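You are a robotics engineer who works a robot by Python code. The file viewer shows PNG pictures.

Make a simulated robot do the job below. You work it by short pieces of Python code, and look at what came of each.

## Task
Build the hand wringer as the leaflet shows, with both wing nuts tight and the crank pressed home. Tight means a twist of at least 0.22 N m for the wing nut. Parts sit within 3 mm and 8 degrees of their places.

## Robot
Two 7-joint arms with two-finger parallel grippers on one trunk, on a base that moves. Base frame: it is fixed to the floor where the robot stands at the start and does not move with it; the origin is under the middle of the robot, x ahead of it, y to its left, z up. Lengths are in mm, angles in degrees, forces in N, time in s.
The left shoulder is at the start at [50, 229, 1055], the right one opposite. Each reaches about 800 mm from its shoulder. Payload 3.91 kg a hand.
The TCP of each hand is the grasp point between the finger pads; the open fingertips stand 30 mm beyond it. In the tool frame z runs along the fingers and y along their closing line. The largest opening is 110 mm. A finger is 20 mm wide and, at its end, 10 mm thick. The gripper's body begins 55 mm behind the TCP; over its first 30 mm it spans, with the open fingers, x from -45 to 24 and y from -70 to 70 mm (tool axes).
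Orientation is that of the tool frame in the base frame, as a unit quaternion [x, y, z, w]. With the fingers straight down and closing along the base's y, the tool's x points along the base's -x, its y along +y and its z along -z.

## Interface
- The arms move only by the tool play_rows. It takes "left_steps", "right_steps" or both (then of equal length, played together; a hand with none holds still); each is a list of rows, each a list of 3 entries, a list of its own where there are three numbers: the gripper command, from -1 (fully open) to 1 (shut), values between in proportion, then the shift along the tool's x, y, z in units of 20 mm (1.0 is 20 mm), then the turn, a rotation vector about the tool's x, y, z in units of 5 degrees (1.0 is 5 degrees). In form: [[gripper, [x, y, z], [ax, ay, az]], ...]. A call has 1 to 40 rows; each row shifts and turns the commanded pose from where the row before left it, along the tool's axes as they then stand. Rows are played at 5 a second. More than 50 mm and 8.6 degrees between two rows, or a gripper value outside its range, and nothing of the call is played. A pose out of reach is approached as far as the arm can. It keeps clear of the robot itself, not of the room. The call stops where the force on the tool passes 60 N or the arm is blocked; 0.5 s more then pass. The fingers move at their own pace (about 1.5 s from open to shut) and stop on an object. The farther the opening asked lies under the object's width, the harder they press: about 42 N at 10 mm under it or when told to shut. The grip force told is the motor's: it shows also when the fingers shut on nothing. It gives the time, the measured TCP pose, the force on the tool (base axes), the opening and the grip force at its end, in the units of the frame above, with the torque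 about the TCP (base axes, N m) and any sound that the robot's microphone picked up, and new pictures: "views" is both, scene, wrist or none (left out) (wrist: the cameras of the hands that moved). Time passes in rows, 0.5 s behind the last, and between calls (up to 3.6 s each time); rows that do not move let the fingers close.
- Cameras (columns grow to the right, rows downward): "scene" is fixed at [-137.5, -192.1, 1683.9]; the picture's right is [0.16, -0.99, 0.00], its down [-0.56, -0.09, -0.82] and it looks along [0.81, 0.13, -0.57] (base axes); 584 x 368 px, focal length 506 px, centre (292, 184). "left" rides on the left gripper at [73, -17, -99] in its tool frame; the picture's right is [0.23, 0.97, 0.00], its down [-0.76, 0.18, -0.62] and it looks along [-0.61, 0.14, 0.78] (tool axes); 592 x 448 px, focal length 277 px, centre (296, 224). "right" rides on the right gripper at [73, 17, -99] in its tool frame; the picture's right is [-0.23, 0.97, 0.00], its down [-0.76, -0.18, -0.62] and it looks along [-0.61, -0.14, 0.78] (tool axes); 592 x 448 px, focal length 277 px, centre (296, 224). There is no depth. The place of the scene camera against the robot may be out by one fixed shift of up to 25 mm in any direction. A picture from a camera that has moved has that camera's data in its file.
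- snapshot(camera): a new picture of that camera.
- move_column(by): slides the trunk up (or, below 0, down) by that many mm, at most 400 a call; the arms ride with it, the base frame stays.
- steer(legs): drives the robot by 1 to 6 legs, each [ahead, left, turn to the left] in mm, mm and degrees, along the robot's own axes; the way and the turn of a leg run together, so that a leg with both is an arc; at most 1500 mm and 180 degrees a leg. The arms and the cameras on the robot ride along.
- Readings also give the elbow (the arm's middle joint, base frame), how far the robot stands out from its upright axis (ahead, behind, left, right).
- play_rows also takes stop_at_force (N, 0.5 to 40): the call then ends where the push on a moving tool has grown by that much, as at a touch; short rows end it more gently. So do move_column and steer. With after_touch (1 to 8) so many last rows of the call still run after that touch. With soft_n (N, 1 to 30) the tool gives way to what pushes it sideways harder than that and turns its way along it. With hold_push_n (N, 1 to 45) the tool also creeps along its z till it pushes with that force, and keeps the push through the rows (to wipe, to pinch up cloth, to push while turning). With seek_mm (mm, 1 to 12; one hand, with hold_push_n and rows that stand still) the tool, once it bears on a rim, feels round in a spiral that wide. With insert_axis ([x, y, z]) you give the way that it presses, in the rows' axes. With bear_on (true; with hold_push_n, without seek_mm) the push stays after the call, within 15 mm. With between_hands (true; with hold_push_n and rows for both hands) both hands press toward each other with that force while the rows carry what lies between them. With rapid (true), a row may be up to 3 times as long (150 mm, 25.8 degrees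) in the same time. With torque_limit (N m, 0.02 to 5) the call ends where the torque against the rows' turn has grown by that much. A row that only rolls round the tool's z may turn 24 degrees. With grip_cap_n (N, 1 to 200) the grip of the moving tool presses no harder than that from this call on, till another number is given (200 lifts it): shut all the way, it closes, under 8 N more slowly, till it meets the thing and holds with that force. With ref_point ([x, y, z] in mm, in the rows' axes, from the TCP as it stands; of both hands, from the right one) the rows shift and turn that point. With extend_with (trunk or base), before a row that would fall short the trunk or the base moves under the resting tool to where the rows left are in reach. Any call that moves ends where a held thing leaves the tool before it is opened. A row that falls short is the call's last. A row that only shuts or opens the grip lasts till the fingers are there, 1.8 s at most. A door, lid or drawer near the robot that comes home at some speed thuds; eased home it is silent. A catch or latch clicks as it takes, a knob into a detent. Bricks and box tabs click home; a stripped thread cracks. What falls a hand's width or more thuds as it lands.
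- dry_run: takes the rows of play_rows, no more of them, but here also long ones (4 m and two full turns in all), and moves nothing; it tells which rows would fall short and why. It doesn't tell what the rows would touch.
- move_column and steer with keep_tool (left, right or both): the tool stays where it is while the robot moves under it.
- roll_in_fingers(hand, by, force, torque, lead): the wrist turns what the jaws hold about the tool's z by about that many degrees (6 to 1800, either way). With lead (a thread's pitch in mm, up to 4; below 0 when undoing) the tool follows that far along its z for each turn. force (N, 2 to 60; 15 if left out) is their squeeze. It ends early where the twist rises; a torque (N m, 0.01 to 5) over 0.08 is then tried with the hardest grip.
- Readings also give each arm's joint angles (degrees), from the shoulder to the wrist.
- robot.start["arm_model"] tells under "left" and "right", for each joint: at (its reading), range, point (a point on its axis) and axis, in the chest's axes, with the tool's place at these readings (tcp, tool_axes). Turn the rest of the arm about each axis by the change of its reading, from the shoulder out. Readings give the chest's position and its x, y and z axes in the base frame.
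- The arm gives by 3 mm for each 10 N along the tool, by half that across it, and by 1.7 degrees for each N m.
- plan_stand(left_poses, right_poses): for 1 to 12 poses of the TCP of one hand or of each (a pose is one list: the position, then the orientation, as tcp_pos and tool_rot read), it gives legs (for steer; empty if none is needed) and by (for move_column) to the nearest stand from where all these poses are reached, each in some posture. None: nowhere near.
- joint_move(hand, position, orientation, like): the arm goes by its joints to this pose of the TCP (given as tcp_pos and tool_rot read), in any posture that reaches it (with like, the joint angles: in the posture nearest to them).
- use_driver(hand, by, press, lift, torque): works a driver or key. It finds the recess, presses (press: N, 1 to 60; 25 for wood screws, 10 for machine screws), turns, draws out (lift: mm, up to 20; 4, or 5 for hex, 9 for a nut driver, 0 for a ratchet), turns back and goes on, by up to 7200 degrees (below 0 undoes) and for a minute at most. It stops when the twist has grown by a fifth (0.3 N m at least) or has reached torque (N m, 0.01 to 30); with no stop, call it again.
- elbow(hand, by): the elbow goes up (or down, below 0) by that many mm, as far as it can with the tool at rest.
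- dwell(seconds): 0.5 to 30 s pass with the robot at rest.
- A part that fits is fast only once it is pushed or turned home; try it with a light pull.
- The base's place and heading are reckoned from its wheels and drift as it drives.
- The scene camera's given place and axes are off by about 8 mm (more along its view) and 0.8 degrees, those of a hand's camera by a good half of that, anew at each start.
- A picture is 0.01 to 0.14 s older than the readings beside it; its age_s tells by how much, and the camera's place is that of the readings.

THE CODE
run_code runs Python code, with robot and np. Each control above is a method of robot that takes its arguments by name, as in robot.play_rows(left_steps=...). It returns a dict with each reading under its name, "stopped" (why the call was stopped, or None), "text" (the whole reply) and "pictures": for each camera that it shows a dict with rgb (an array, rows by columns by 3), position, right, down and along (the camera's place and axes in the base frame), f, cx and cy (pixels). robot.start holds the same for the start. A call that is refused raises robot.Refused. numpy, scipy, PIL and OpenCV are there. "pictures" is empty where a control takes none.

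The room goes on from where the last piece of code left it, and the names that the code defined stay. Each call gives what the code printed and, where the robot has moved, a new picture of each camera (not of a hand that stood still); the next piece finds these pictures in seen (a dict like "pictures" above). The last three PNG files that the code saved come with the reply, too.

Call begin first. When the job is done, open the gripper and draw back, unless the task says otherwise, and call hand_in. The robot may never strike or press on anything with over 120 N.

Request:
begin()

```text
The code runs in /workdir/runs/start0.
clock: 0.0
left_tcp_pos: [374.6, 181.5, 1005.1]
left_tool_rot: [0.001, 1.0, 0.0, 0.0]
left_force: [0.0, -0.7, 0.2]
left_ft_torque: [0.01, 0.01, 0.01]
left_width: 110.1
left_finger_force: 0.1
left_joint angles: [89.8, 44.8, -61.7, 115.9, -76.9, 115.2, -105.9]
left_elbow: [282.3, 435.6, 1063.2]
right_tcp_pos: [325.6, -137.8, 1087.2]
right_tool_rot: [-0.001, 1.0, 0.0, 0.0]
right_force: [-0.3, 0.0, -0.3]
right_ft_torque: [0.03, 0.03, 0.0]
right_width: 110.1
right_finger_force: 0.0
right_joint angles: [107.6, 37.7, -64.7, 114.3, -59.9, 115.2, -93.2]
right_elbow: [291.7, -404.3, 1142.6]
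trunk travel left (down, up): [-275.0, 228.0]
robot x, y, heading: [-0.2, -1.8, 0.1]
stands out: [420.0, 295.0, 504.0, 472.0]
chest position: [-0.5, -0.6, 1055.4]
chest axes: [[1.0, 0.0, 0.0], [0.0, 1.0, 0.0], [0.0, 0.0, 1.0]]
at 0 s; pictures: scene, right, left
```

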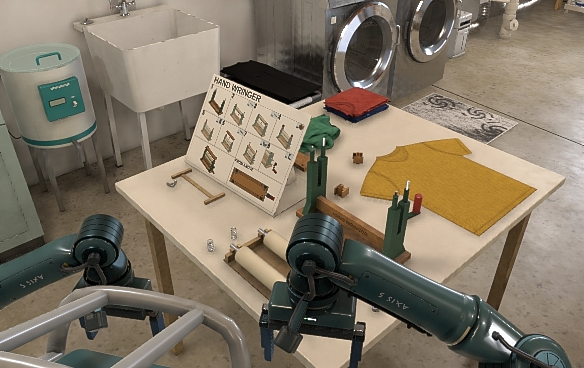

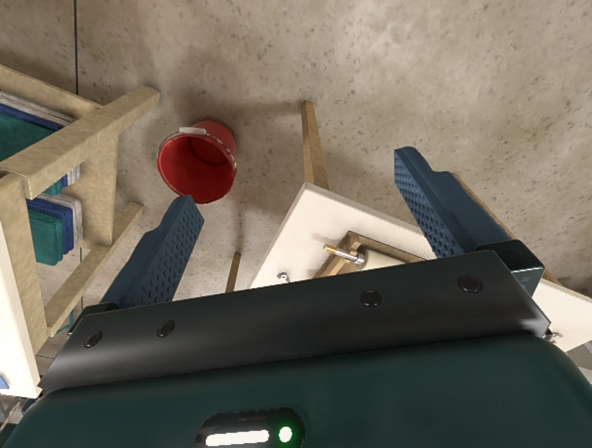

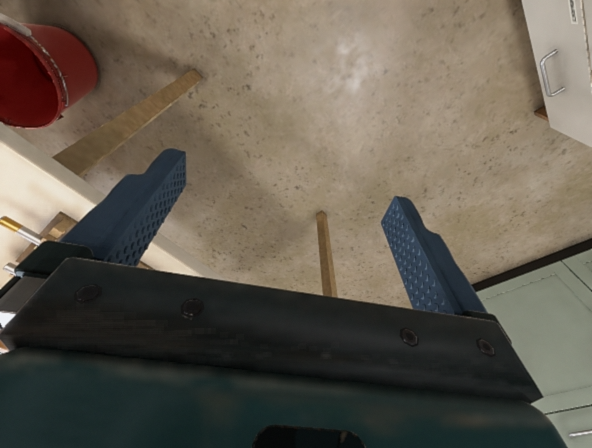

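```python
from PIL import Image
import cv2, json
print(robot.start.keys())
print(robot.start['arm_model'])
p=robot.start['pictures']
for k,v in p.items():
    print(k,{a:b for a,b in v.items() if a!='rgb'})
im=Image.fromarray(p['scene']['rgb'])
im.crop((150,60,470,340)).resize((1280,1120),Image.LANCZOS).save('a.png')
im.crop((190,65,320,220)).resize((1040,1240),Image.LANCZOS).save('b.png')
```

```text
dict_keys(['stopped', 'text', 'clock', 'left_tcp_pos', 'left_tool_rot', 'left_force', 'left_ft_torque', 'left_width', 'left_finger_force', 'left_joint angles', 'left_elbow', 'right_tcp_pos', 'right_tool_rot', 'right_force', 'right_ft_torque', 'right_width', 'right_finger_force', 'right_joint angles', 'right_elbow', 'trunk travel left (down, up)', 'robot x, y, heading', 'stands out', 'chest position', 'chest axes', 'pictures', 'arm_model'])
{'left': {'at': [89.84, 44.76, -61.73, 115.94, -76.92, 115.16, -105.9], 'range': [[-66.0, 170.0], [-23.0, 147.0], [-147.0, 147.0], [2.0, 144.0], [-164.0, 164.0], [-115.0, 115.0], [-172.0, 172.0]], 'point': [[50.0, 164.6, 0.0], [50.0, 229.0, 0.0], [116.0, 294.5, -0.2], [282.5, 434.8, 8.8], [324.6, 358.4, 53.7], [375.2, 180.9, 140.5], [375.2, 180.9, 85.5]], 'axis': [[0.0, -1.0, 0.0], [0.0028, 0.0, 1.0], [-0.71, -0.7042, 0.002], [0.3311, -0.3363, -0.8816], [-0.2483, 0.8704, -0.4252], [0.9617, 0.2743, -0.0001], [0.0001, 0.0001, 1.0]], 'slides': [False, False, False, False, False, False, False], 'tcp': [375.2, 180.9, -49.5], 'tool_axes': [[-1.0, -0.0004, 0.0001], [-0.0004, 1.0, -0.0001], [-0.0001, -0.0001, -1.0]]}, 'right': {'at': [107.61, 37.66, -64.67, 114.33, -59.86, 115.16, -93.23], 'range': [[-66.0, 170.0], [-23.0, 147.0], [-147.0, 147.0], [2.0, 144.0], [-164.0, 164.0], [-115.0, 115.0], [-172.0, 172.0]], 'point': [[50.0, -164.6, 0.0], [50.0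, -229.0, 0.0], [120.2, -285.8, 22.3], [291.9, -404.1, 85.7], [313.8, -322.6, 135.7], [324.1, -138.2, 222.4], [324.2, -138.2, 167.4]], 'axis': [[0.0, -1.0, 0.0], [0.3025, 0.0, -0.9531], [0.7546, -0.6109, 0.2395], [-0.5226, -0.3387, 0.7825], [0.0508, 0.9037, 0.4251], [-0.9984, 0.0564, -0.0005], [0.0005, -0.0001, -1.0]], 'slides': [False, False, False, False, False, False, False], 'tcp': [324.2, -138.2, 32.4], 'tool_axes': [[-1.0, 0.0001, -0.0005], [0.0001, 1.0, -0.0001], [0.0005, -0.0001, -1.0]]}}
scene {'position': array([-137.5, -192.1, 1683.9]), 'right': array([ 0.158 , -0.9874,  0.    ]), 'down': array([-0.5627, -0.09  , -0.8217]), 'along': array([ 0.8114,  0.1298, -0.5699]), 'f': 505.5, 'cx': 292.0, 'cy': 184.0, 'age_s': 0.05}
right {'position': array([ 250.2, -121.4, 1185.7]), 'right': array([0.2264, 0.974 , 0.0011]), 'down': array([ 0.7621, -0.1779,  0.6225]), 'along': array([ 0.6066, -0.1402, -0.7825]), 'f': 277.4, 'cx': 296.0, 'cy': 224.0, 'age_s': 0.019}
left {'position': array([ 301.3,  164.6, 1103.6]), 'right': array([-2.276e-01,  9.738e-01, -3.000e-04]), 'down': array([0.7607, 0.178 , 0.6242]), 'along': array([ 0.6079,  0.1418, -0.7812]), 'f': 277.4, 'cx': 296.0, 'cy': 224.0, 'age_s': 0.03}
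at 0 s; pictures: a.png, b.png
```

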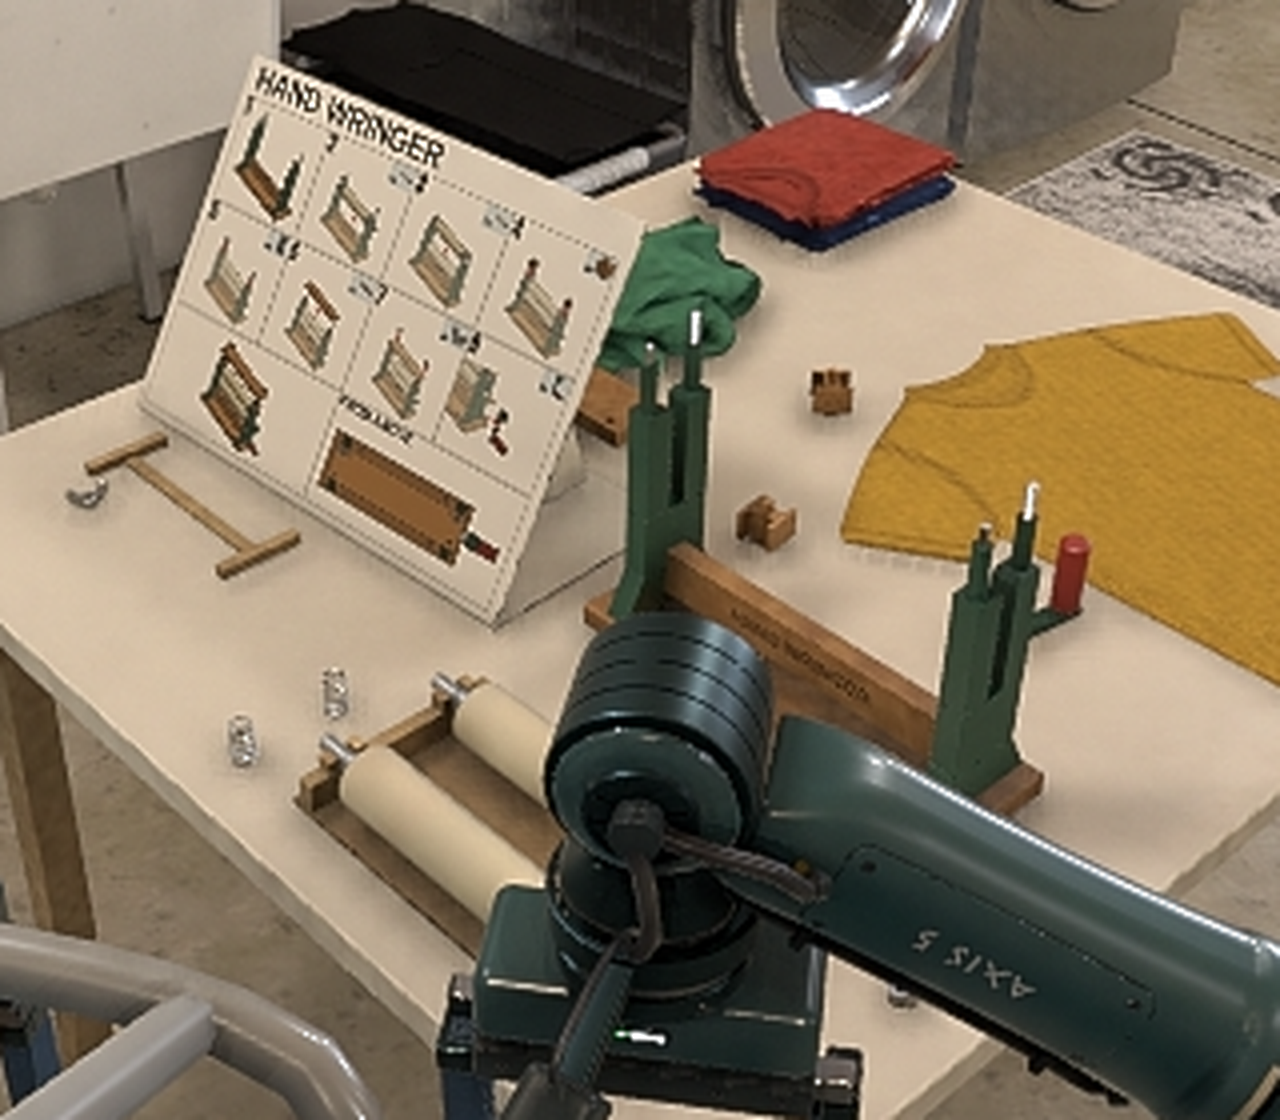

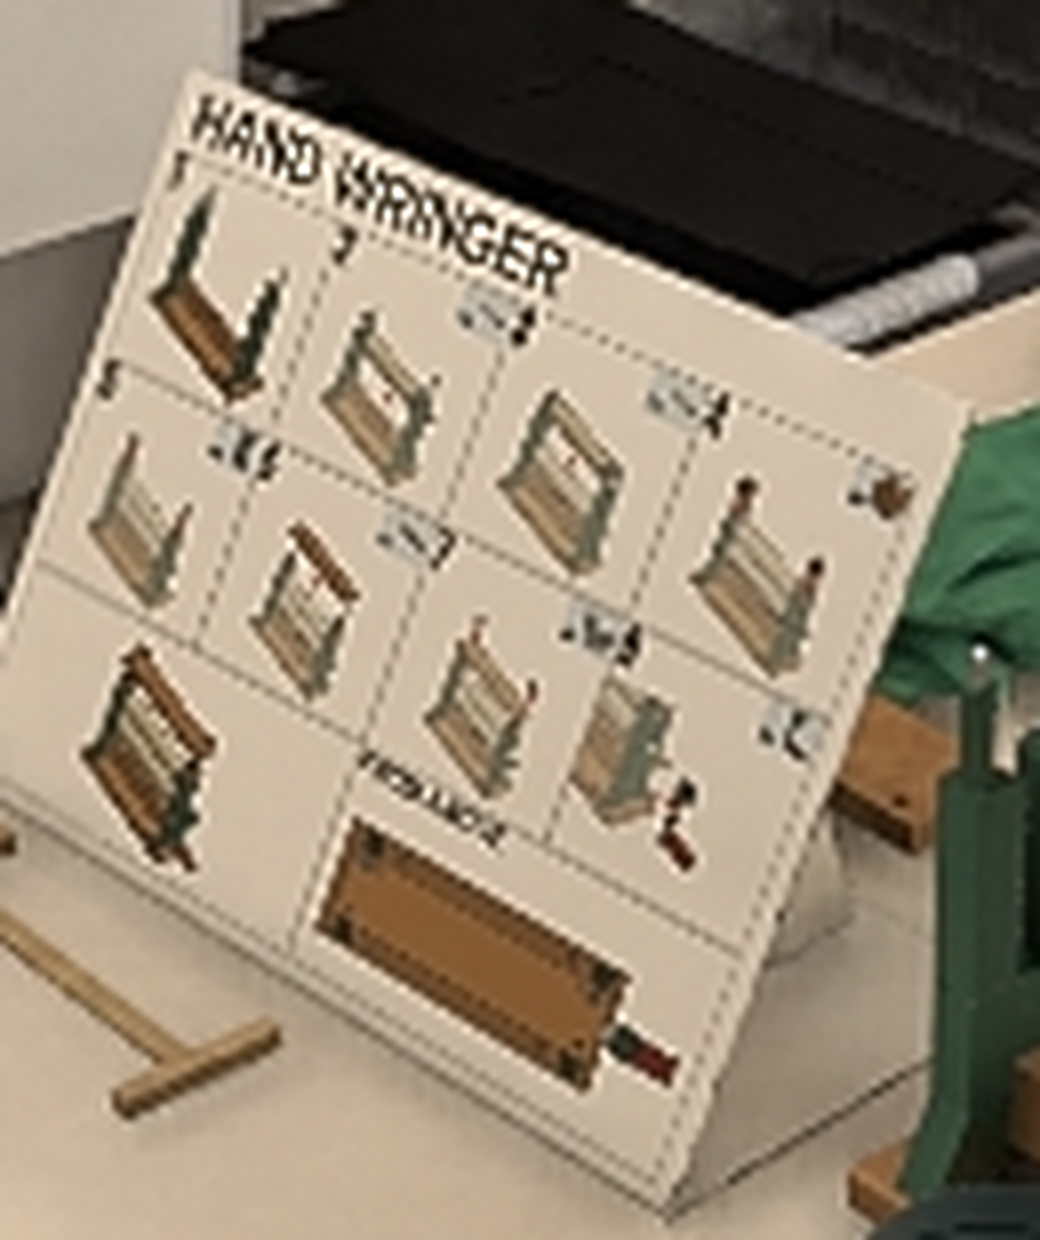

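```python
from scipy.spatial.transform import Rotation as Rot
import time
np.set_printoptions(precision=2,suppress=True,linewidth=150)
def ray(c,u,v):
    d=np.array(c['along'])+np.array(c['right'])*(u-c['cx'])/c['f']+np.array(c['down'])*(v-c['cy'])/c['f']
    return np.array(c['position'],float),d/np.linalg.norm(d)
def onz(c,u,v,z):
    o,d=ray(c,u,v); return o+d*(z-o[2])/d[2]
def proj(c,P):
    q=np.array(P,float)-c['position']
    w=q@c['along']
    return np.array([c['cx']+c['f']*(q@c['right'])/w, c['cy']+c['f']*(q@c['down'])/w])
def tri(*obs):
    A=np.zeros((3,3));b=np.zeros(3)
    for c,u,v in obs:
        o,d=ray(c,u,v);M=np.eye(3)-np.outer(d,d);A+=M;b+=M@o
    P=np.linalg.solve(A,b)
    return P,[proj(c,P)-np.array([u,v]) for c,u,v in obs]
S0=p['scene'];R0=p['right'];L0=p['left']
print(tri((R0,307,184),(L0,53,158)))
print(onz(R0,308,102,0),onz(L0,197,73,0))
for z in (700,750,800,850):
    print(z,[onz(S0,u,v,z) for u,v in [(115,184),(564,180),(385,103)]],onz(R0,307,184,z),onz(L0,53,158,z))
```

```text
(array([ 556.38, -163.02,  693.19]), [array([2.58, 8.34]), array([ -0.63, -11.85])])
[ 565.9  -143.66    0.  ] [ 572.11 -133.36    0.  ]
700 [array([1167.82,  628.89,  700.  ]), array([1435.75, -892.03,  700.  ]), array([1951.92, -276.15,  700.  ])] [ 531.79 -163.68  700.  ] [ 573.26 -162.64  700.  ]
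750 [array([1101.49,  587.17,  750.  ]), array([1355.8 , -856.46,  750.  ]), array([1845.74, -271.88,  750.  ])] [ 502.81 -159.33  750.  ] [ 539.56 -122.1   750.  ]
800 [array([1035.15,  545.44,  800.  ]), array([1275.85, -820.89,  800.  ]), array([1739.55, -267.61,  800.  ])] [ 473.82 -154.97  800.  ] [505.87 -81.56 800.  ]
850 [array([968.82, 503.72, 850.  ]), array([1195.9 , -785.32,  850.  ]), array([1633.37, -263.34,  850.  ])] [ 444.83 -150.62  850.  ] [472.18 -41.02 850.  ]
at 0 s; pictures: none, as the robot has not moved
```

```python
def cpx(x,y): return (150+x/4,60+y/4)
items={'leafL':cpx(140,410),'leafR':cpx(495,628),'nut1':cpx(88,497),'Hl':cpx(125,455),'Hr':cpx(258,557),'spr1':cpx(243,765),'spr2':cpx(337,715),'cradleFL':cpx(297,805),'baseFL':cpx(585,622),'baseBR':cpx(1043,800),'blk1':cpx(765,540),'blk2':cpx(832,410),'crank':cpx(1070,615),'nut2':cpx(900,1000),'bar':cpx(620,445)}
th=np.radians(-39)
ex=np.array([np.cos(th),np.sin(th),0]);ey=np.array([-np.sin(th),np.cos(th),0])
C0=np.array([503,-160,0])
for k,(u,v) in items.items():
    P=onz(S0,u,v,750); print(k,P,(P-C0)@ex,(P-C0)@ey)
print('robot',(-C0)@ex,(-C0)@ey)
```

```text
leafL [1262.41  406.06  750.  ] 233.94195412049896 917.8206429489744
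leafR [1014.2   46.9  750. ] 267.07208691252197 482.4977201707901
nut1 [1129.33  404.22  750.  ] 131.67356964557132 832.6369831898533
Hl [1193.02  395.27  750.  ] 186.80362292479754 865.7671578220273
Hr [1072.02  245.2   750.  ] 187.2111559028204 673.0008742476311
spr1 [840.3  188.12 750.  ] 43.05002400808959 482.8136444733499
spr2 [900.59 137.94 750.  ] 121.48136855014658 481.75447029586405
cradleFL [808.16 141.44 750.  ] 47.45753245556881 426.3067701228563
baseFL [1031.81  -17.85  750.  ] 321.4990194010382 443.2626697274509
baseBR [ 891.32 -347.9   750.  ] 420.0300830203338 98.34716670953085
blk1 [1156.7  -141.83  750.  ] 496.58574595045087 425.5112504364135
blk2 [1356.81 -183.88  750.  ] 678.5620071433807 518.7623537304748
crank [1097.37 -374.33  750.  ] 596.7962659407833 207.48892989269814
nut2 [ 702.82 -258.11  750.  ] 217.03061255612016 49.50432133917445
bar [1273.37  -10.69  750.  ] 504.7287848888992 600.8470009493401
robot -491.59568118083035 -192.20480286495288
at 0 s; pictures: none, as the robot has not moved
```

```python
def tb(P): return np.array([(P-C0)@ex,(P-C0)@ey,P[2]])
for k,(c,u,v) in {'cab1':(S0,45,247),'cab2':(S0,0,268),'dry':(S0,63,210),'leg':(S0,178,353),'cabL1':(L0,590,245),'cabL2':(L0,475,290),'white1':(L0,540,118),'bucket':(R0,210,150),'shelf':(R0,158,92),'legL':(L0,322,213)}.items():
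    P=onz(c,u,v,0);print(k,P,tb(P))
Image.fromarray(L0['rgb']).resize((1184,896),Image.LANCZOS).save('a.png')
```

```text
cab1 [1525.76 1313.33    0.  ] [-132.36 1788.64    0.  ]
cab2 [1356.15 1441.19    0.  ] [-344.64 1781.26    0.  ]
dry [1817.95 1382.64    0.  ] [  51.09 2026.38    0.  ]
leg [1034.08  450.64    0.  ] [ 28.44 808.78   0.  ]
cabL1 [ 938.97 1949.19    0.  ] [-988.54 1913.51    0.  ]
cabL2 [1420.84 1581.45    0.  ] [-382.63 1930.98    0.  ]
white1 [ 427.92 1171.2     0.  ] [-896.1   987.29    0.  ]
bucket [ 666.44 -614.6     0.  ] [ 413.11 -250.44    0.  ]
shelf [ 394.48 -714.75    0.  ] [ 264.78 -499.42    0.  ]
legL [1063.16  474.07    0.  ] [ 36.29 845.29   0.  ]
at 0 s; pictures: a.png
```

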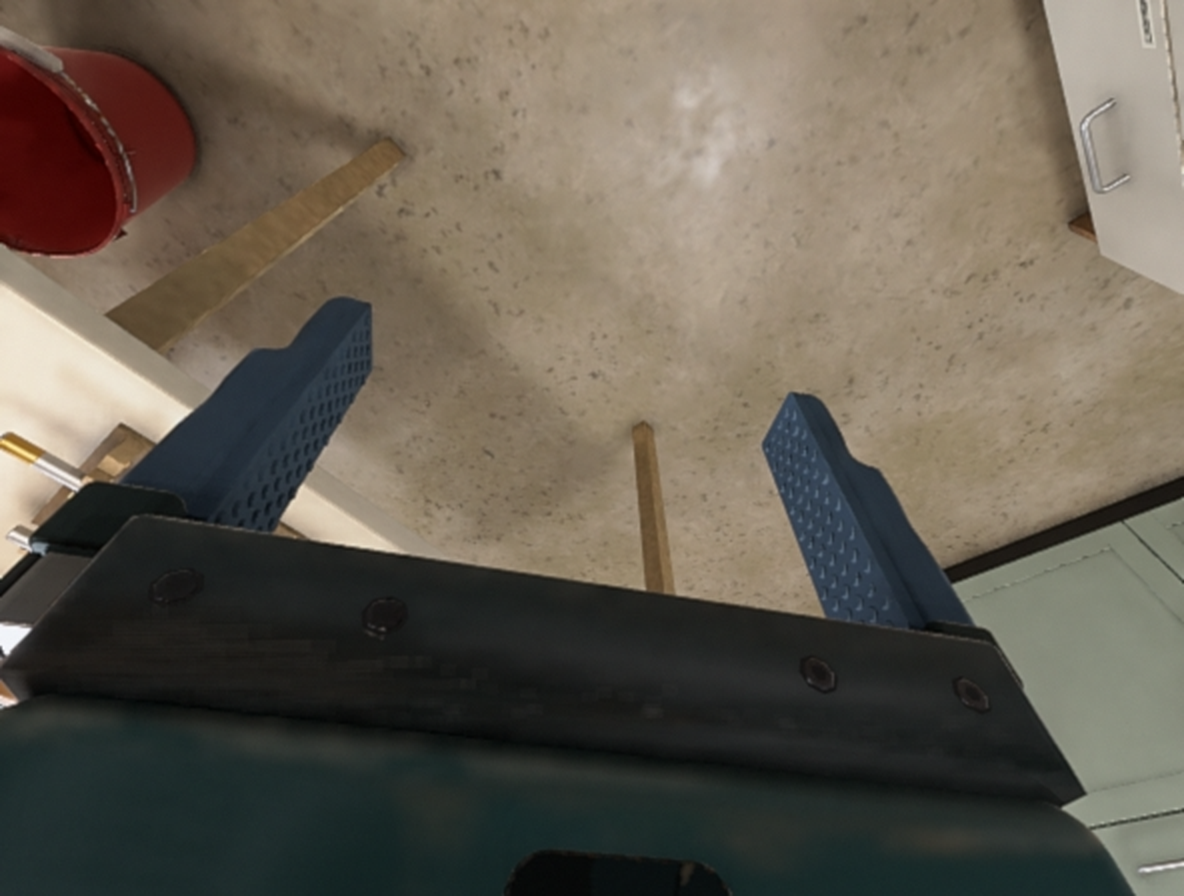

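```python
last=dict(robot.start)
def upd(r):
    for k,v in r.items():
        if k not in('pictures',): last[k]=v
    return r
r=upd(robot.move_column(by=150)); print(r['text'])
T=C0+ex*(-560)+ey*400
print(T)
# turn first, then slide sideways
r=upd(robot.steer(legs=[[0,0,-39],[float((T)@ex),float(T@ey),0]])); print(r['text'])
```

```text
clock: 2.5
left_tcp_pos: [375.1, 180.2, 1154.9]
left_tool_rot: [0.001, 1.0, 0.0, 0.0]
left_force: [0.0, 0.7, 0.4]
left_ft_torque: [0.05, 0.01, 0.02]
left_width: 110.1
left_finger_force: 0.0
left_joint angles: [89.9, 44.9, -62.0, 116.0, -77.0, 115.0, -106.0]
left_elbow: [280.8, 434.8, 1215.9]
right_tcp_pos: [325.5, -138.3, 1237.3]
right_tool_rot: [-0.001, 1.0, 0.0, 0.0]
right_force: [0.7, -0.2, -0.8]
right_ft_torque: [-0.01, 0.0, 0.01]
right_width: 110.1
right_finger_force: 0.0
right_joint angles: [107.5, 37.7, -64.7, 114.4, -59.9, 115.1, -93.2]
right_elbow: [292.2, -404.8, 1288.3]
trunk travel left (down, up): [-425.0, 78.0]
robot x, y, heading: [-0.2, -1.8, 0.1]
stands out: [421.0, 295.0, 504.0, 473.0]
chest position: [1.1, 0.1, 1205.9]
chest axes: [[1.0, 0.0, -0.0002], [0.0, 1.0, 0.0], [0.0002, 0.0, 1.0]]
[319.53 503.28   0.  ]
clock: 10.1
left_tcp_pos: [728.2, 409.1, 1157.0]
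left_tool_rot: [0.337, 0.941, 0.0, 0.0]
left_force: [0.0, 0.6, 0.0]
left_ft_torque: [0.01, -0.02, -0.02]
left_width: 110.1
left_finger_force: 0.0
left_joint angles: [89.9, 44.8, -61.9, 115.9, -76.9, 115.0, -105.9]
left_elbow: [815.8, 666.8, 1216.4]
right_tcp_pos: [485.5, 194.7, 1237.1]
right_tool_rot: [0.337, 0.941, 0.0, 0.0]
right_force: [-0.5, 0.9, -0.9]
right_ft_torque: [-0.01, 0.01, -0.01]
right_width: 110.1
right_finger_force: 0.0
right_joint angles: [107.6, 37.6, -64.7, 114.3, -59.9, 115.2, -93.2]
right_elbow: [290.0, 11.3, 1290.9]
trunk travel left (down, up): [-425.0, 78.0]
robot x, y, heading: [323.4, 508.6, -39.2]
stands out: [420.0, 295.0, 504.0, 473.0]
chest position: [322.9, 508.7, 1204.7]
chest axes: [[0.7727, -0.6348, 0.0001], [0.6348, 0.7727, 0.0003], [-0.0003, -0.0002, 1.0]]
at 10 s; pictures: scene, right, left
```

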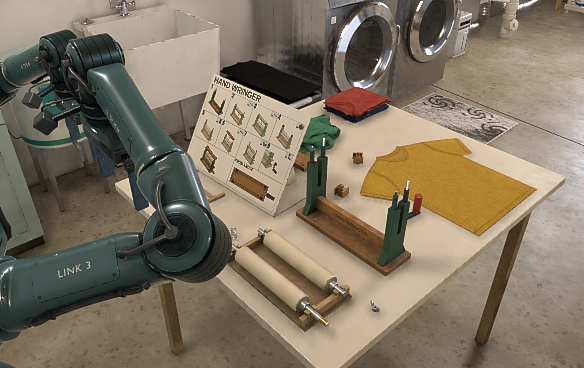

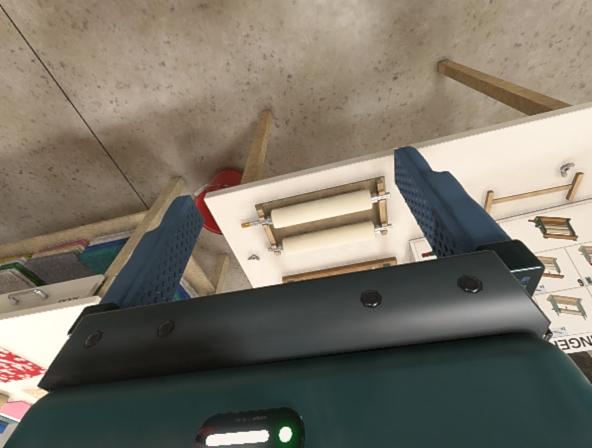

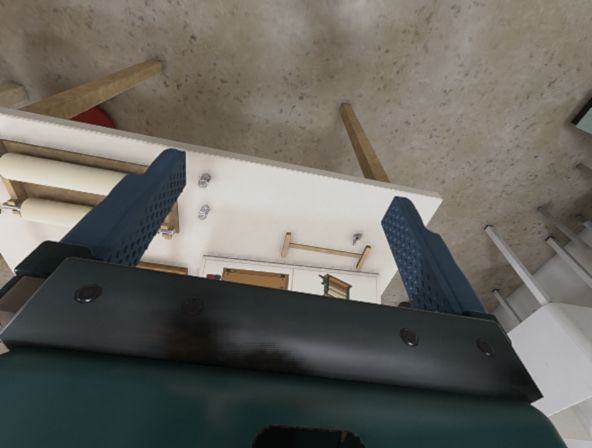

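```python
S1=seen['scene'];R1=seen['right'];L1=seen['left']
P,e=tri((R1,204,197),(R0,307,184));print(P,e,tb(P))
P,e=tri((L1,442,199),(S1,115,182));print(P,e,tb(P))
P,e=tri((R1,254,257),(S1,375,307),(R0,284,279));print(P,e,tb(P))
P,e=tri((R1,243,225),(S1,327,324),(R0,324,246));print(P,e,tb(P))
P,e=tri((R1,567,170),(L1,357,238),(S0,172,184));print(P,e,tb(P))
im=Image.fromarray(S1['rgb'])
im.crop((220,120,450,340)).resize((1150,1100),Image.LANCZOS).save('a.png')
```

```text
[ 483.94 -157.41  786.17] [array([-0.29, -0.9 ]), array([-0.49,  1.26])] [-16.44  -9.98 786.17]
[1078.16  572.31  774.05] [array([-0.24,  0.74]), array([-0.32,  0.35])] [-13.88 931.07 774.05]
[ 682.37 -251.58  793.91] [array([-0.14,  0.41]), array([-1.29, -3.51]), array([-1.89, -3.66])] [197.03  41.71 793.91]
[ 591.62 -150.98  817.96] [array([-0.13, -0.32]), array([-0.42, -2.06]), array([-1.27, -1.69])] [ 63.19  62.78 817.96]
[1089.01  386.1   784.04] [array([-2.45,  1.48]), array([ 0.99, -1.44]), array([-0.42, -0.89])] [111.75 793.18 784.04]
at 10 s; pictures: a.png
```

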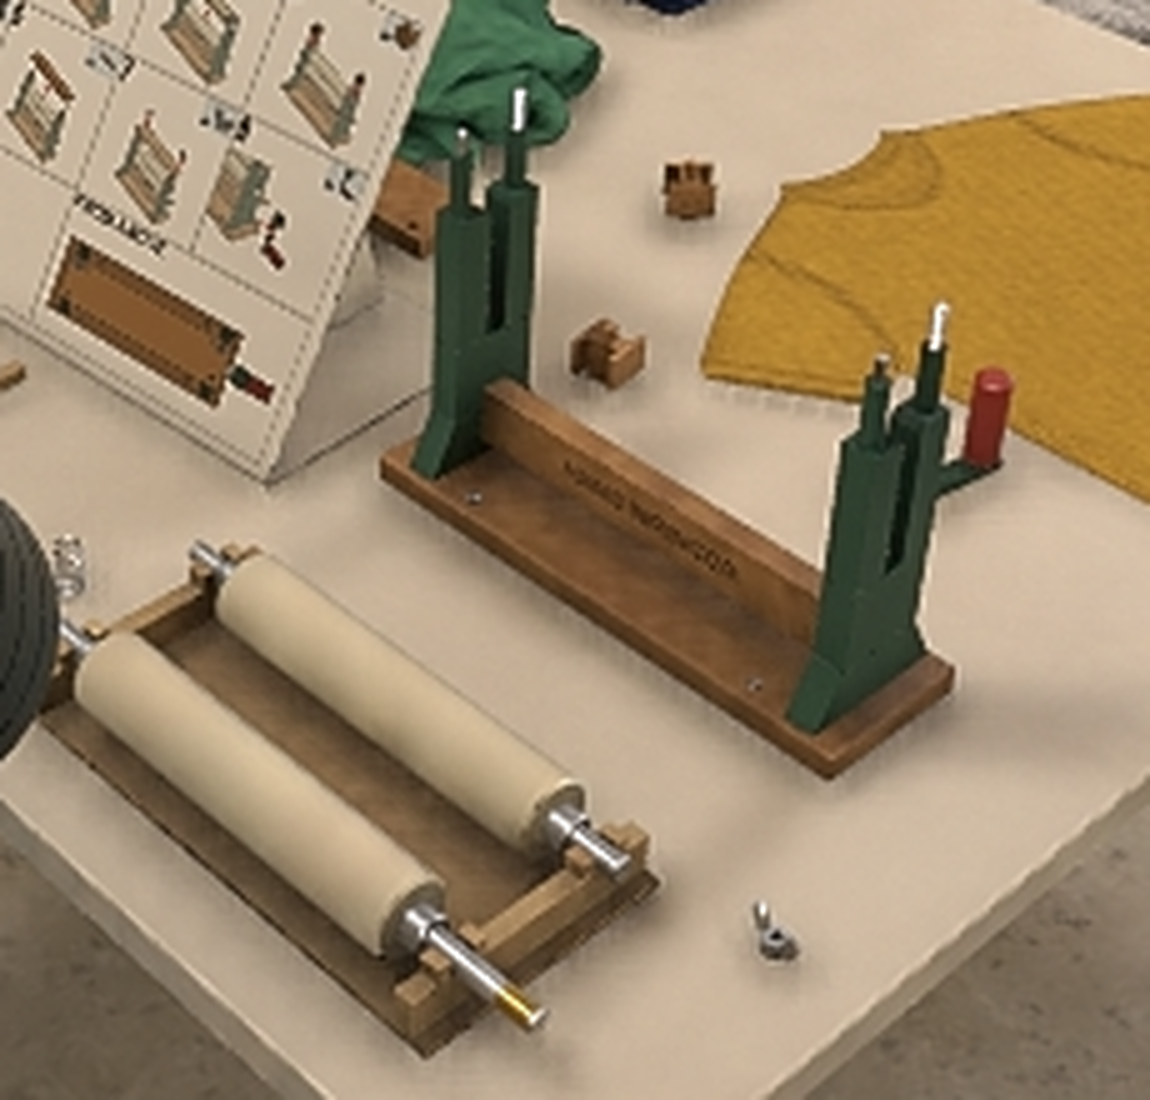

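```python
th=np.radians(-39.2)
RW=Rot.from_euler('z',th).as_matrix(); C0=np.array([484.,-157.,0])
def toW(P): return RW.T@(np.array(P,float)-C0)
def toB(P): return RW@np.array(P,float)+C0
def camW(c):
    d=dict(c); d['position']=toW(c['position'])
    for k in('right','down','along'): d[k]=RW.T@np.array(c[k])
    return d
def pose(h):
    return toW(last[h+'_tcp_pos']), RW.T@Rot.from_quat(last[h+'_tool_rot']).as_matrix()
def rz(a): return Rot.from_euler('z',a,degrees=True).as_matrix()
def ry(a): return Rot.from_euler('y',a,degrees=True).as_matrix()
def rx(a): return Rot.from_euler('x',a,degrees=True).as_matrix()
DOWN=np.diag([-1.,1,-1])
def ori(yaw=0,pitch=0,roll=0):
    # pitch>0: fingers lean forward (+X of yawed frame)
    return rz(yaw)@ry(-pitch)@rx(roll)@DOWN
grip={'left':-1.,'right':-1.}
def gw(w): return float(np.clip(1-2*w/110,-1,1))
def mkrows(p0,R0_,wps,g,step=35,astep=7,ease=True):
    rows=[];p=np.array(p0,float);R=R0_.copy()
    for (p1,R1_) in wps:
        p1=np.array(p1,float); R1_=R if R1_ is None else R1_
        rv=Rot.from_matrix(R.T@R1_).as_rotvec()
        n=max(1,int(np.ceil(max(np.linalg.norm(p1-p)/step,np.degrees(np.linalg.norm(rv))/astep))))
        w=np.ones(n)
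        if ease and n>=3: w=np.r_[0.5,np.ones(n-1),0.5]
        s=np.cumsum(w)/w.sum(); ps=p.copy();Rs=R.copy();sp=0
        for si in s:
            pn=ps+(p1-ps)*si
            rows.append([g,list(map(float,R.T@(pn-p)/20)),list(map(float,np.degrees(rv*(si-sp))/5))])
            p=pn;R=Rs@Rot.from_rotvec(rv*si).as_matrix();sp=si
    return rows
def st(h,r=None):
    p_,R_=pose(h)
    e=Rot.from_matrix(R_@DOWN).as_euler('ZYX',degrees=True)
    print(h,'pos',p_,'yaw/pitch/roll',np.array([e[0],-e[1],e[2]]),'F',RW.T@np.array(last[h+'_force']),'T',RW.T@np.array(last[h+'_ft_torque']),'w',last[h+'_width'],'gf',last[h+'_finger_force'],'q',np.array(last[h+'_joint angles']).round(0), ('STOP:'+str(r['stopped'])) if r and r['stopped'] else '')
    if r:
        ex_=[l for l in r['text'].split('\n') if not any(l.startswith(k) for k in('left_','right_','clock','trunk travel','robot x','stands out','chest '))]
        if ex_: print('   ',' | '.join(ex_))
def play(h,rows,quiet=False,**kw):
    r=None
    for i in range(0,len(rows),40):
        r=upd(robot.play_rows(**{h+'_steps':rows[i:i+40]},**kw))
        if r['stopped']: break
    if not quiet: st(h,r)
    return r
def go(h,p1=None,R1_=None,g=None,step=35,astep=7,via=(),hold=0,quiet=False,**kw):
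    p0,R0_=pose(h)
    if g is not None: grip[h]=g
    if p1 is None:p1=p0
    rows=mkrows(p0,R0_,list(via)+[(p1,R1_)],grip[h],step,astep)
    rows+=[[grip[h],[0,0,0],[0,0,0]]]*hold
    return play(h,rows,quiet=quiet,**kw)
def dry(h,p1,R1_=None,via=()):
    p0,R0_=pose(h)
    rows=mkrows(p0,R0_,list(via)+[(p1,R1_)],grip[h],60,12,False)
    r=robot.dry_run(**{h+'_steps':rows[:40]}); print(len(rows),r['text']); return r
def snap(cam):
    r=robot.snapshot(camera=cam); return camW(r['pictures'][cam])
def save(c,name,box=None,s=2,rot=False):
    im=Image.fromarray(c['rgb'])
    if box: im=im.crop(box)
    im=im.resize((int(im.width*s),int(im.height*s)),Image.BICUBIC)
    if rot: im=im.rotate(180)
    im.save(name)
def base():
    x,y,hd=last['robot x, y, heading']; print('base',toW([x,y,0]),hd+39.2,'chest',toW(last['chest position']),last['stands out'],last['trunk travel left (down, up)'])
st('left');st('right');base()
pr,_=pose('right')
dry('right',pr+[60,-40,-80],ori(0,-40))
```

```text
left pos [-168.55  593.04 1157.  ] yaw/pitch/roll [-0.21 -0.    0.  ] F [-0.38  0.46  0.  ] T [ 0.02 -0.01 -0.02] w 110.1 gf 0.0 q [  90.   45.  -62.  116.  -77.  115. -106.] 
right pos [-221.12  273.5  1237.1 ] yaw/pitch/roll [-0.21 -0.    0.  ] F [-0.96  0.38 -0.9 ] T [-0.01  0.   -0.01] w 110.1 gf 0.0 q [108.  38. -65. 114. -60. 115. -93.] 
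base [-545.13  414.3     0.  ] 0.0 chest [-545.59  414.06 1204.7 ] [420.0, 295.0, 504.0, 473.0] [-425.0, 78.0]
4 every row is in reach
at 10 s; pictures: scene
```

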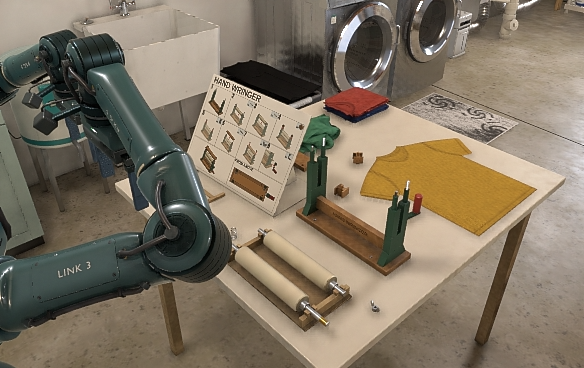

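```python
r=go('right',pr+[60,-40,-80],ori(0,-55))
```

```text
right pos [-160.76  233.82 1158.7 ] yaw/pitch/roll [ -0.35 -54.85  -0.12] F [-0.08 -0.06 -0.1 ] T [0.   0.   0.05] w 110.1 gf 0.0 q [ 125.   21. -138.   78.  -17.  115. -144.] 
    right joints allow a turn about the tool's z of: [320.0, -30.0]
at 12 s; pictures: scene, right
```

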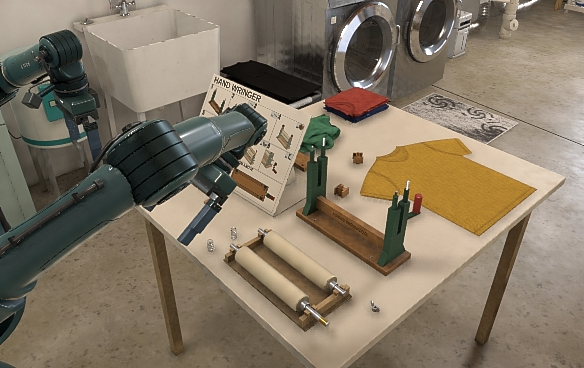

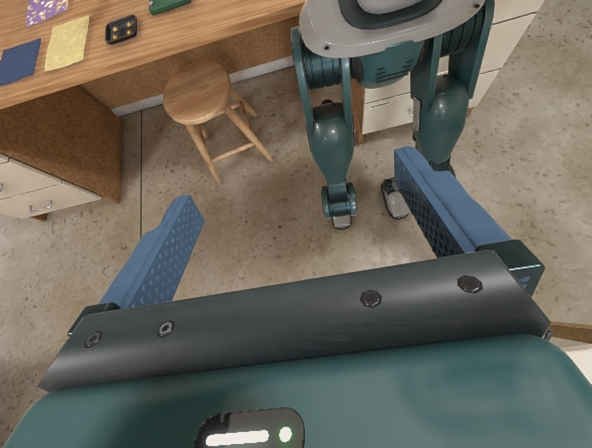

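```python
Ra=camW(seen['right'])
r=go('right',[-200,130,1080],ori(-35,-70))
Rb=snap('right'); save(Ra,'a.png');save(Rb,'b.png');base()
```

```text
right pos [-202.01  129.97 1079.8 ] yaw/pitch/roll [-35.1  -70.25  -0.29] F [-0.35 -1.32 -0.6 ] T [-0.01 -0.02  0.02] w 110.1 gf 0.0 q [ 105.   58. -124.   86.  -21.  109. -122.] 
    right joints allow a turn about the tool's z of: [300.0, -60.0]
base [-545.26  414.45    0.  ] 0.0 chest [-545.87  412.67 1211.3 ] [541.0, 295.0, 505.0, 551.0] [-425.0, 78.0]
at 14 s; pictures: scene, right, a.png, b.png
```

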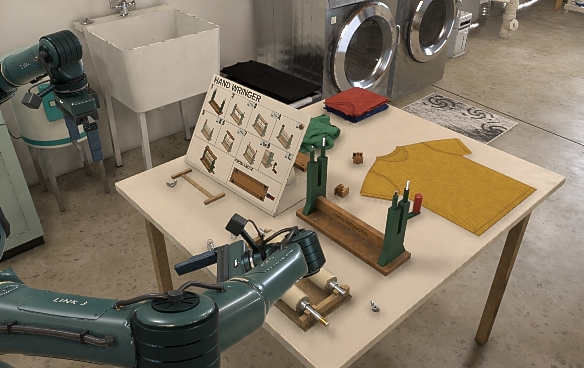

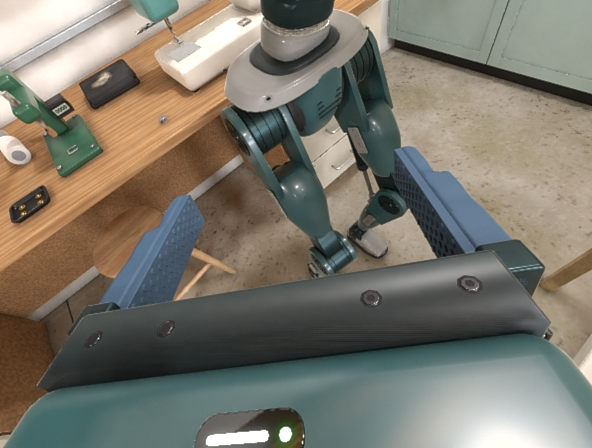

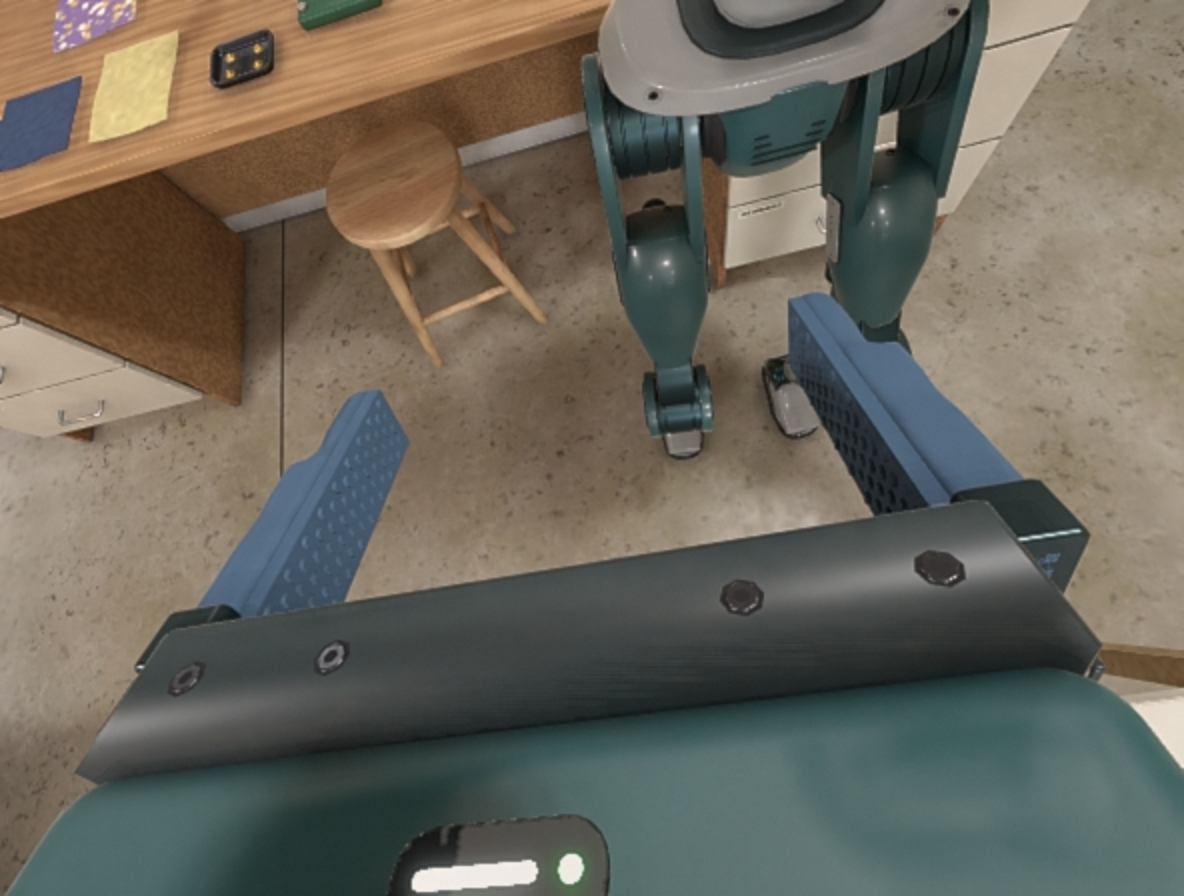

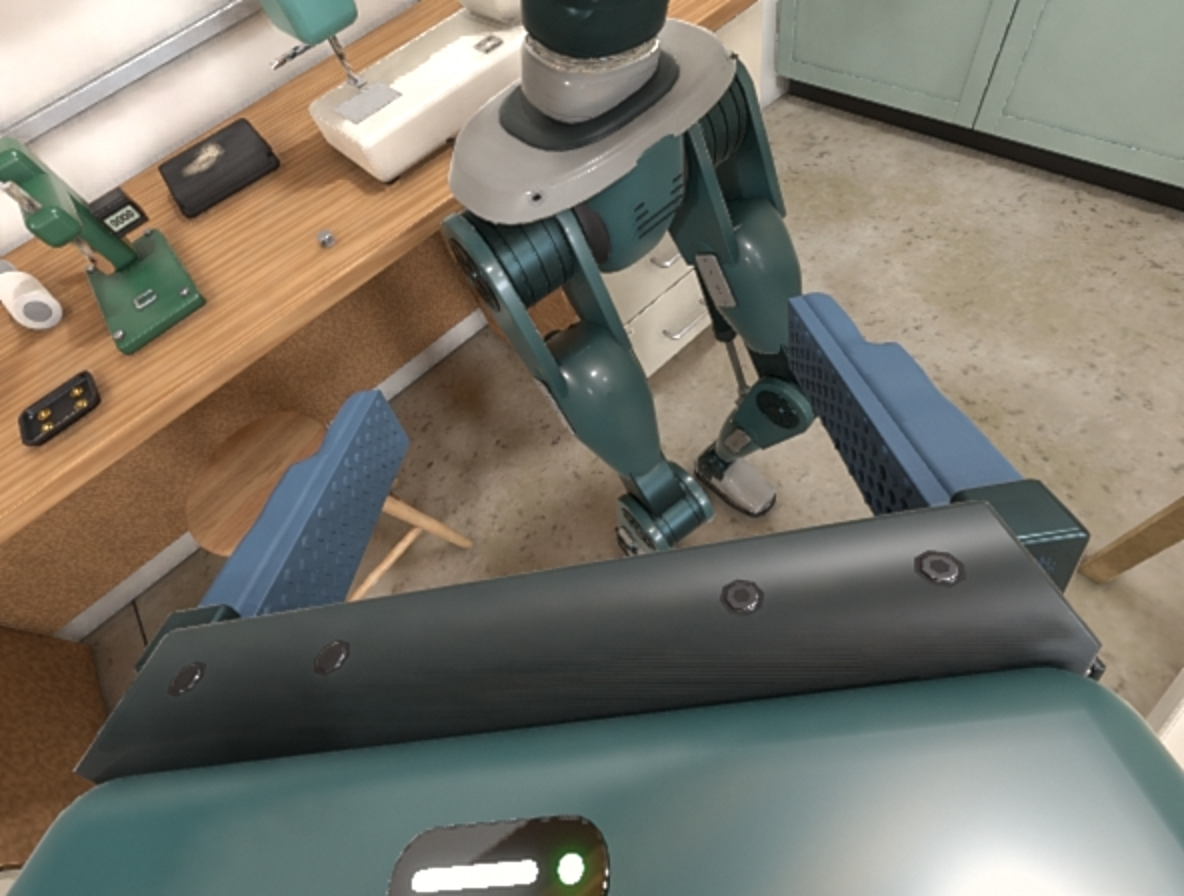

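```python
for nm,a,b in [('screwR',(653,95),(536,197)),('screwL',(953,11),(733,58)),('front',(800,87),(665,140)),('knee',(680,425),(690,525)),('toeL',(805,433),(768,510)),('vent',(790,152),(660,215))]:
    P,e=tri((Ra,a[0]/2,a[1]/2),(Rb,b[0]/2,b[1]/2));print(nm,P,P[0]+545,e)
```

```text
screwR [-522.38  286.88  913.58] 22.62472934114453 [array([-0.2 , -0.33]), array([0.33, 0.21])]
screwL [-525.13  519.8   912.19] 19.868563948928454 [array([-0.04, -0.12]), array([0.11, 0.07])]
front [-486.38  396.62  915.37] 58.61684081630665 [array([0.43, 1.13]), array([-0.79, -0.68])]
knee [-360.31  266.29  531.16] 184.68713906274945 [array([0.05, 0.15]), array([-0.11, -0.12])]
toeL [-462.1   558.47  -35.56] 82.90243479592004 [array([0.21, 1.  ]), array([-0.75, -0.76])]
vent [-517.06  409.01  819.25] 27.93554448638372 [array([-0.42, -0.94]), array([0.79, 0.55])]
at 14 s; pictures: none, as the robot has not moved
```

```python
r=go('right',[-200,200,1200],ori(0,0))
r=go('left',[-200,630,1220],ori(0,0))
r=upd(robot.steer(legs=[[270,0,0]])); print(r['stopped']);base();st('left');st('right')
for k,(u,v) in items.items():
    print(k,onz(camW(S0),u,v,780))
```

```text
right pos [-197.26  200.57 1199.9 ] yaw/pitch/roll [ 0.05  0.22 -0.29] F [1.22 0.09 0.1 ] T [-0.01 -0.02 -0.01] w 110.1 gf 0.0 q [ 135.   54. -107.  118.  -58.   96. -118.] 
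    right joints allow a turn about the tool's z of: [300.0, -60.0]
left pos [-199.9   630.05 1221.1 ] yaw/pitch/roll [-0.21  0.04 -0.11] F [-0.89 -0.34  0.1 ] T [-0.03  0.02  0.  ] w 110.1 gf 0.1 q [ 113.   54.  -76.  116.  -62.  112. -111.] 
    left joints allow a turn about the tool's z of: [60.0, -310.0]
None
base [-280.1   404.51    0.  ] -0.19999999999999574 chest [-280.57  409.67 1209.5 ] [395.0, 295.0, 533.0, 532.0] [-429.0, 74.0]
left pos [  65.13  623.74 1220.1 ] yaw/pitch/roll [-0.32 -0.    0.  ] F [-0.17  1.15  0.6 ] T [-0.01  0.02 -0.02] w 110.1 gf 0.0 q [ 113.   54.  -76.  116.  -62.  112. -111.] 
right pos [  66.68  195.29 1199.2 ] yaw/pitch/roll [-0.21  0.04 -0.11] F [ 0.11 -0.3   0.4 ] T [-0.01  0.03  0.01] w 110.1 gf 0.1 q [ 136.   53. -108.  118.  -57.   95. -118.] 
leafL [224.65 885.   780.  ]
leafR [258.19 463.78 780.  ]
nut1 [125.96 802.21 780.  ]
Hl [179.2  834.46 780.  ]
Hr [180.25 647.89 780.  ]
spr1 [ 41.36 463.33 780.  ]
spr2 [117.28 462.57 780.  ]
cradleFL [ 45.82 408.65 780.  ]
baseFL [311.   425.99 780.  ]
baseBR [407.53  92.49 780.  ]
blk1 [480.52 409.4  780.  ]
blk2 [656.33 500.27 780.  ]
crank [578.25 198.72 780.  ]
nut2 [211.22  44.53 780.  ]
bar [487.81 579.13 780.  ]
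at 21 s; pictures: scene, right, left
```

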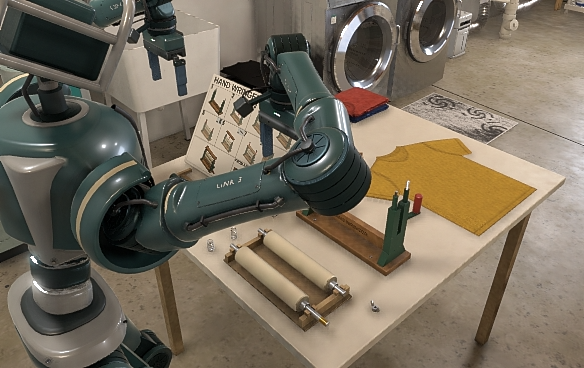

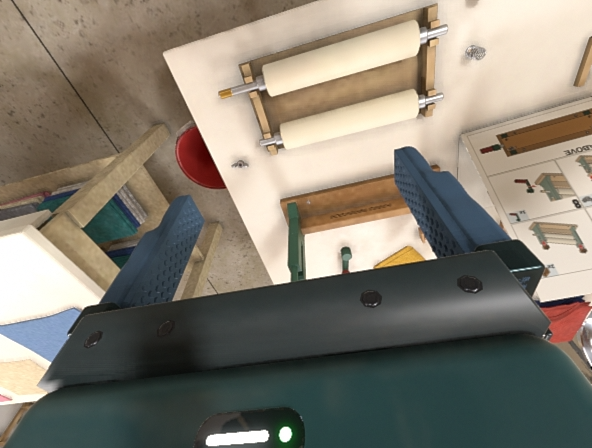

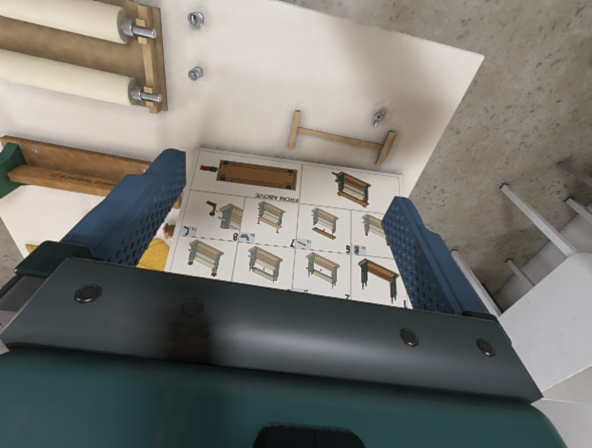

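```python
SW=camW(S1);L2=camW(seen['left']);R2=camW(seen['right'])
PbL,e=tri((L2,402,174),(SW,185,162));print(PbL,e)
PbR,e=tri((L2,196,148),(SW,273.7,216.5));print(PbR,e)
# top corners: assume same Y as bottom corners
def ony(c,u,v,y):
    o,d=ray(c,u,v); return o+d*(y-o[1])/d[1]
def onx(c,u,v,x):
    o,d=ray(c,u,v); return o+d*(x-o[0])/d[0]
PtL=ony(SW,214,73.5,PbL[1]);PtR=ony(SW,311.5,116,PbR[1]);print(PtL,PtR)
CAM={'left':(np.array([73,-17,-99.]),np.array([[0.2276,0.9738,0],[-0.7607,0.178,-0.6242],[-0.6079,0.1418,0.7812]])),
     'right':(np.array([73,17,-99.]),np.array([[-0.2264,0.974,0],[-0.7621,-0.1779,-0.6225],[-0.6066,-0.1402,0.7825]]))}
def lookpose(h,T,R,dist,uv=(296,130)):
    o,M=CAM[h]; d=M[2]+M[0]*(uv[0]-296)/277.4+M[1]*(uv[1]-224)/277.4; d/=np.linalg.norm(d)
    return np.array(T,float)-R@(o+d*dist)
```

```text
[229.81 901.94 770.21] [array([-1.1 ,  1.37]), array([-0.99,  0.43])]
[258.5  463.22 782.71] [array([ 0.17, -0.4 ]), array([ 0.26, -0.18])]
[ 381.13  901.94 1046.21] [ 398.56  463.22 1054.85]
at 21 s; pictures: none, as the robot has not moved
```

```python
LO=np.array([258.5,463,782.]); LU=np.array([-33,425,0.]);LU/=np.linalg.norm(LU); LV=np.array([145,11,272.]);LV/=np.linalg.norm(LV)
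def leafpt(a,b): return LO+LU*a+LV*b
def rect(c,O,U,V,ar,br,s=3,name=None):
    # picture: columns along U from ar[0] to ar[1], rows along V from br[0] to br[1]
    a=np.linspace(ar[0],ar[1],int(abs(ar[1]-ar[0])*s)+1);b=np.linspace(br[0],br[1],int(abs(br[1]-br[0])*s)+1)
    A,B=np.meshgrid(a,b);P=O+A[...,None]*U+B[...,None]*V-c['position']
    w=P@c['along'];u=c['cx']+c['f']*(P@c['right'])/w;v=c['cy']+c['f']*(P@c['down'])/w
    im=cv2.remap(np.ascontiguousarray(c['rgb']),(u-0.5).astype(np.float32),(v-0.5).astype(np.float32),cv2.INTER_CUBIC)
    if name: Image.fromarray(im).save(name)
    return im
Rl=ori(0,40)
pl=lookpose('left',leafpt(320,180),Rl,270);print(pl)
r=go('left',pl,Rl)
c=snap('left');rect(c,LO,LU,LV,(440,100),(320,0),3,'a.png');
```

```text
[ 206.13  784.62 1048.74]
left pos [ 207.72  784.81 1050.3 ] yaw/pitch/roll [ 0.1  39.86 -0.12] F [ 0.92 -0.02  0.3 ] T [0.05 0.   0.  ] w 110.1 gf 0.1 q [  87.   83.  -90.  118. -118.   56. -136.] 
    left joints allow a turn about the tool's z of: [30.0, -310.0]
at 23 s; pictures: scene, left, a.png
```

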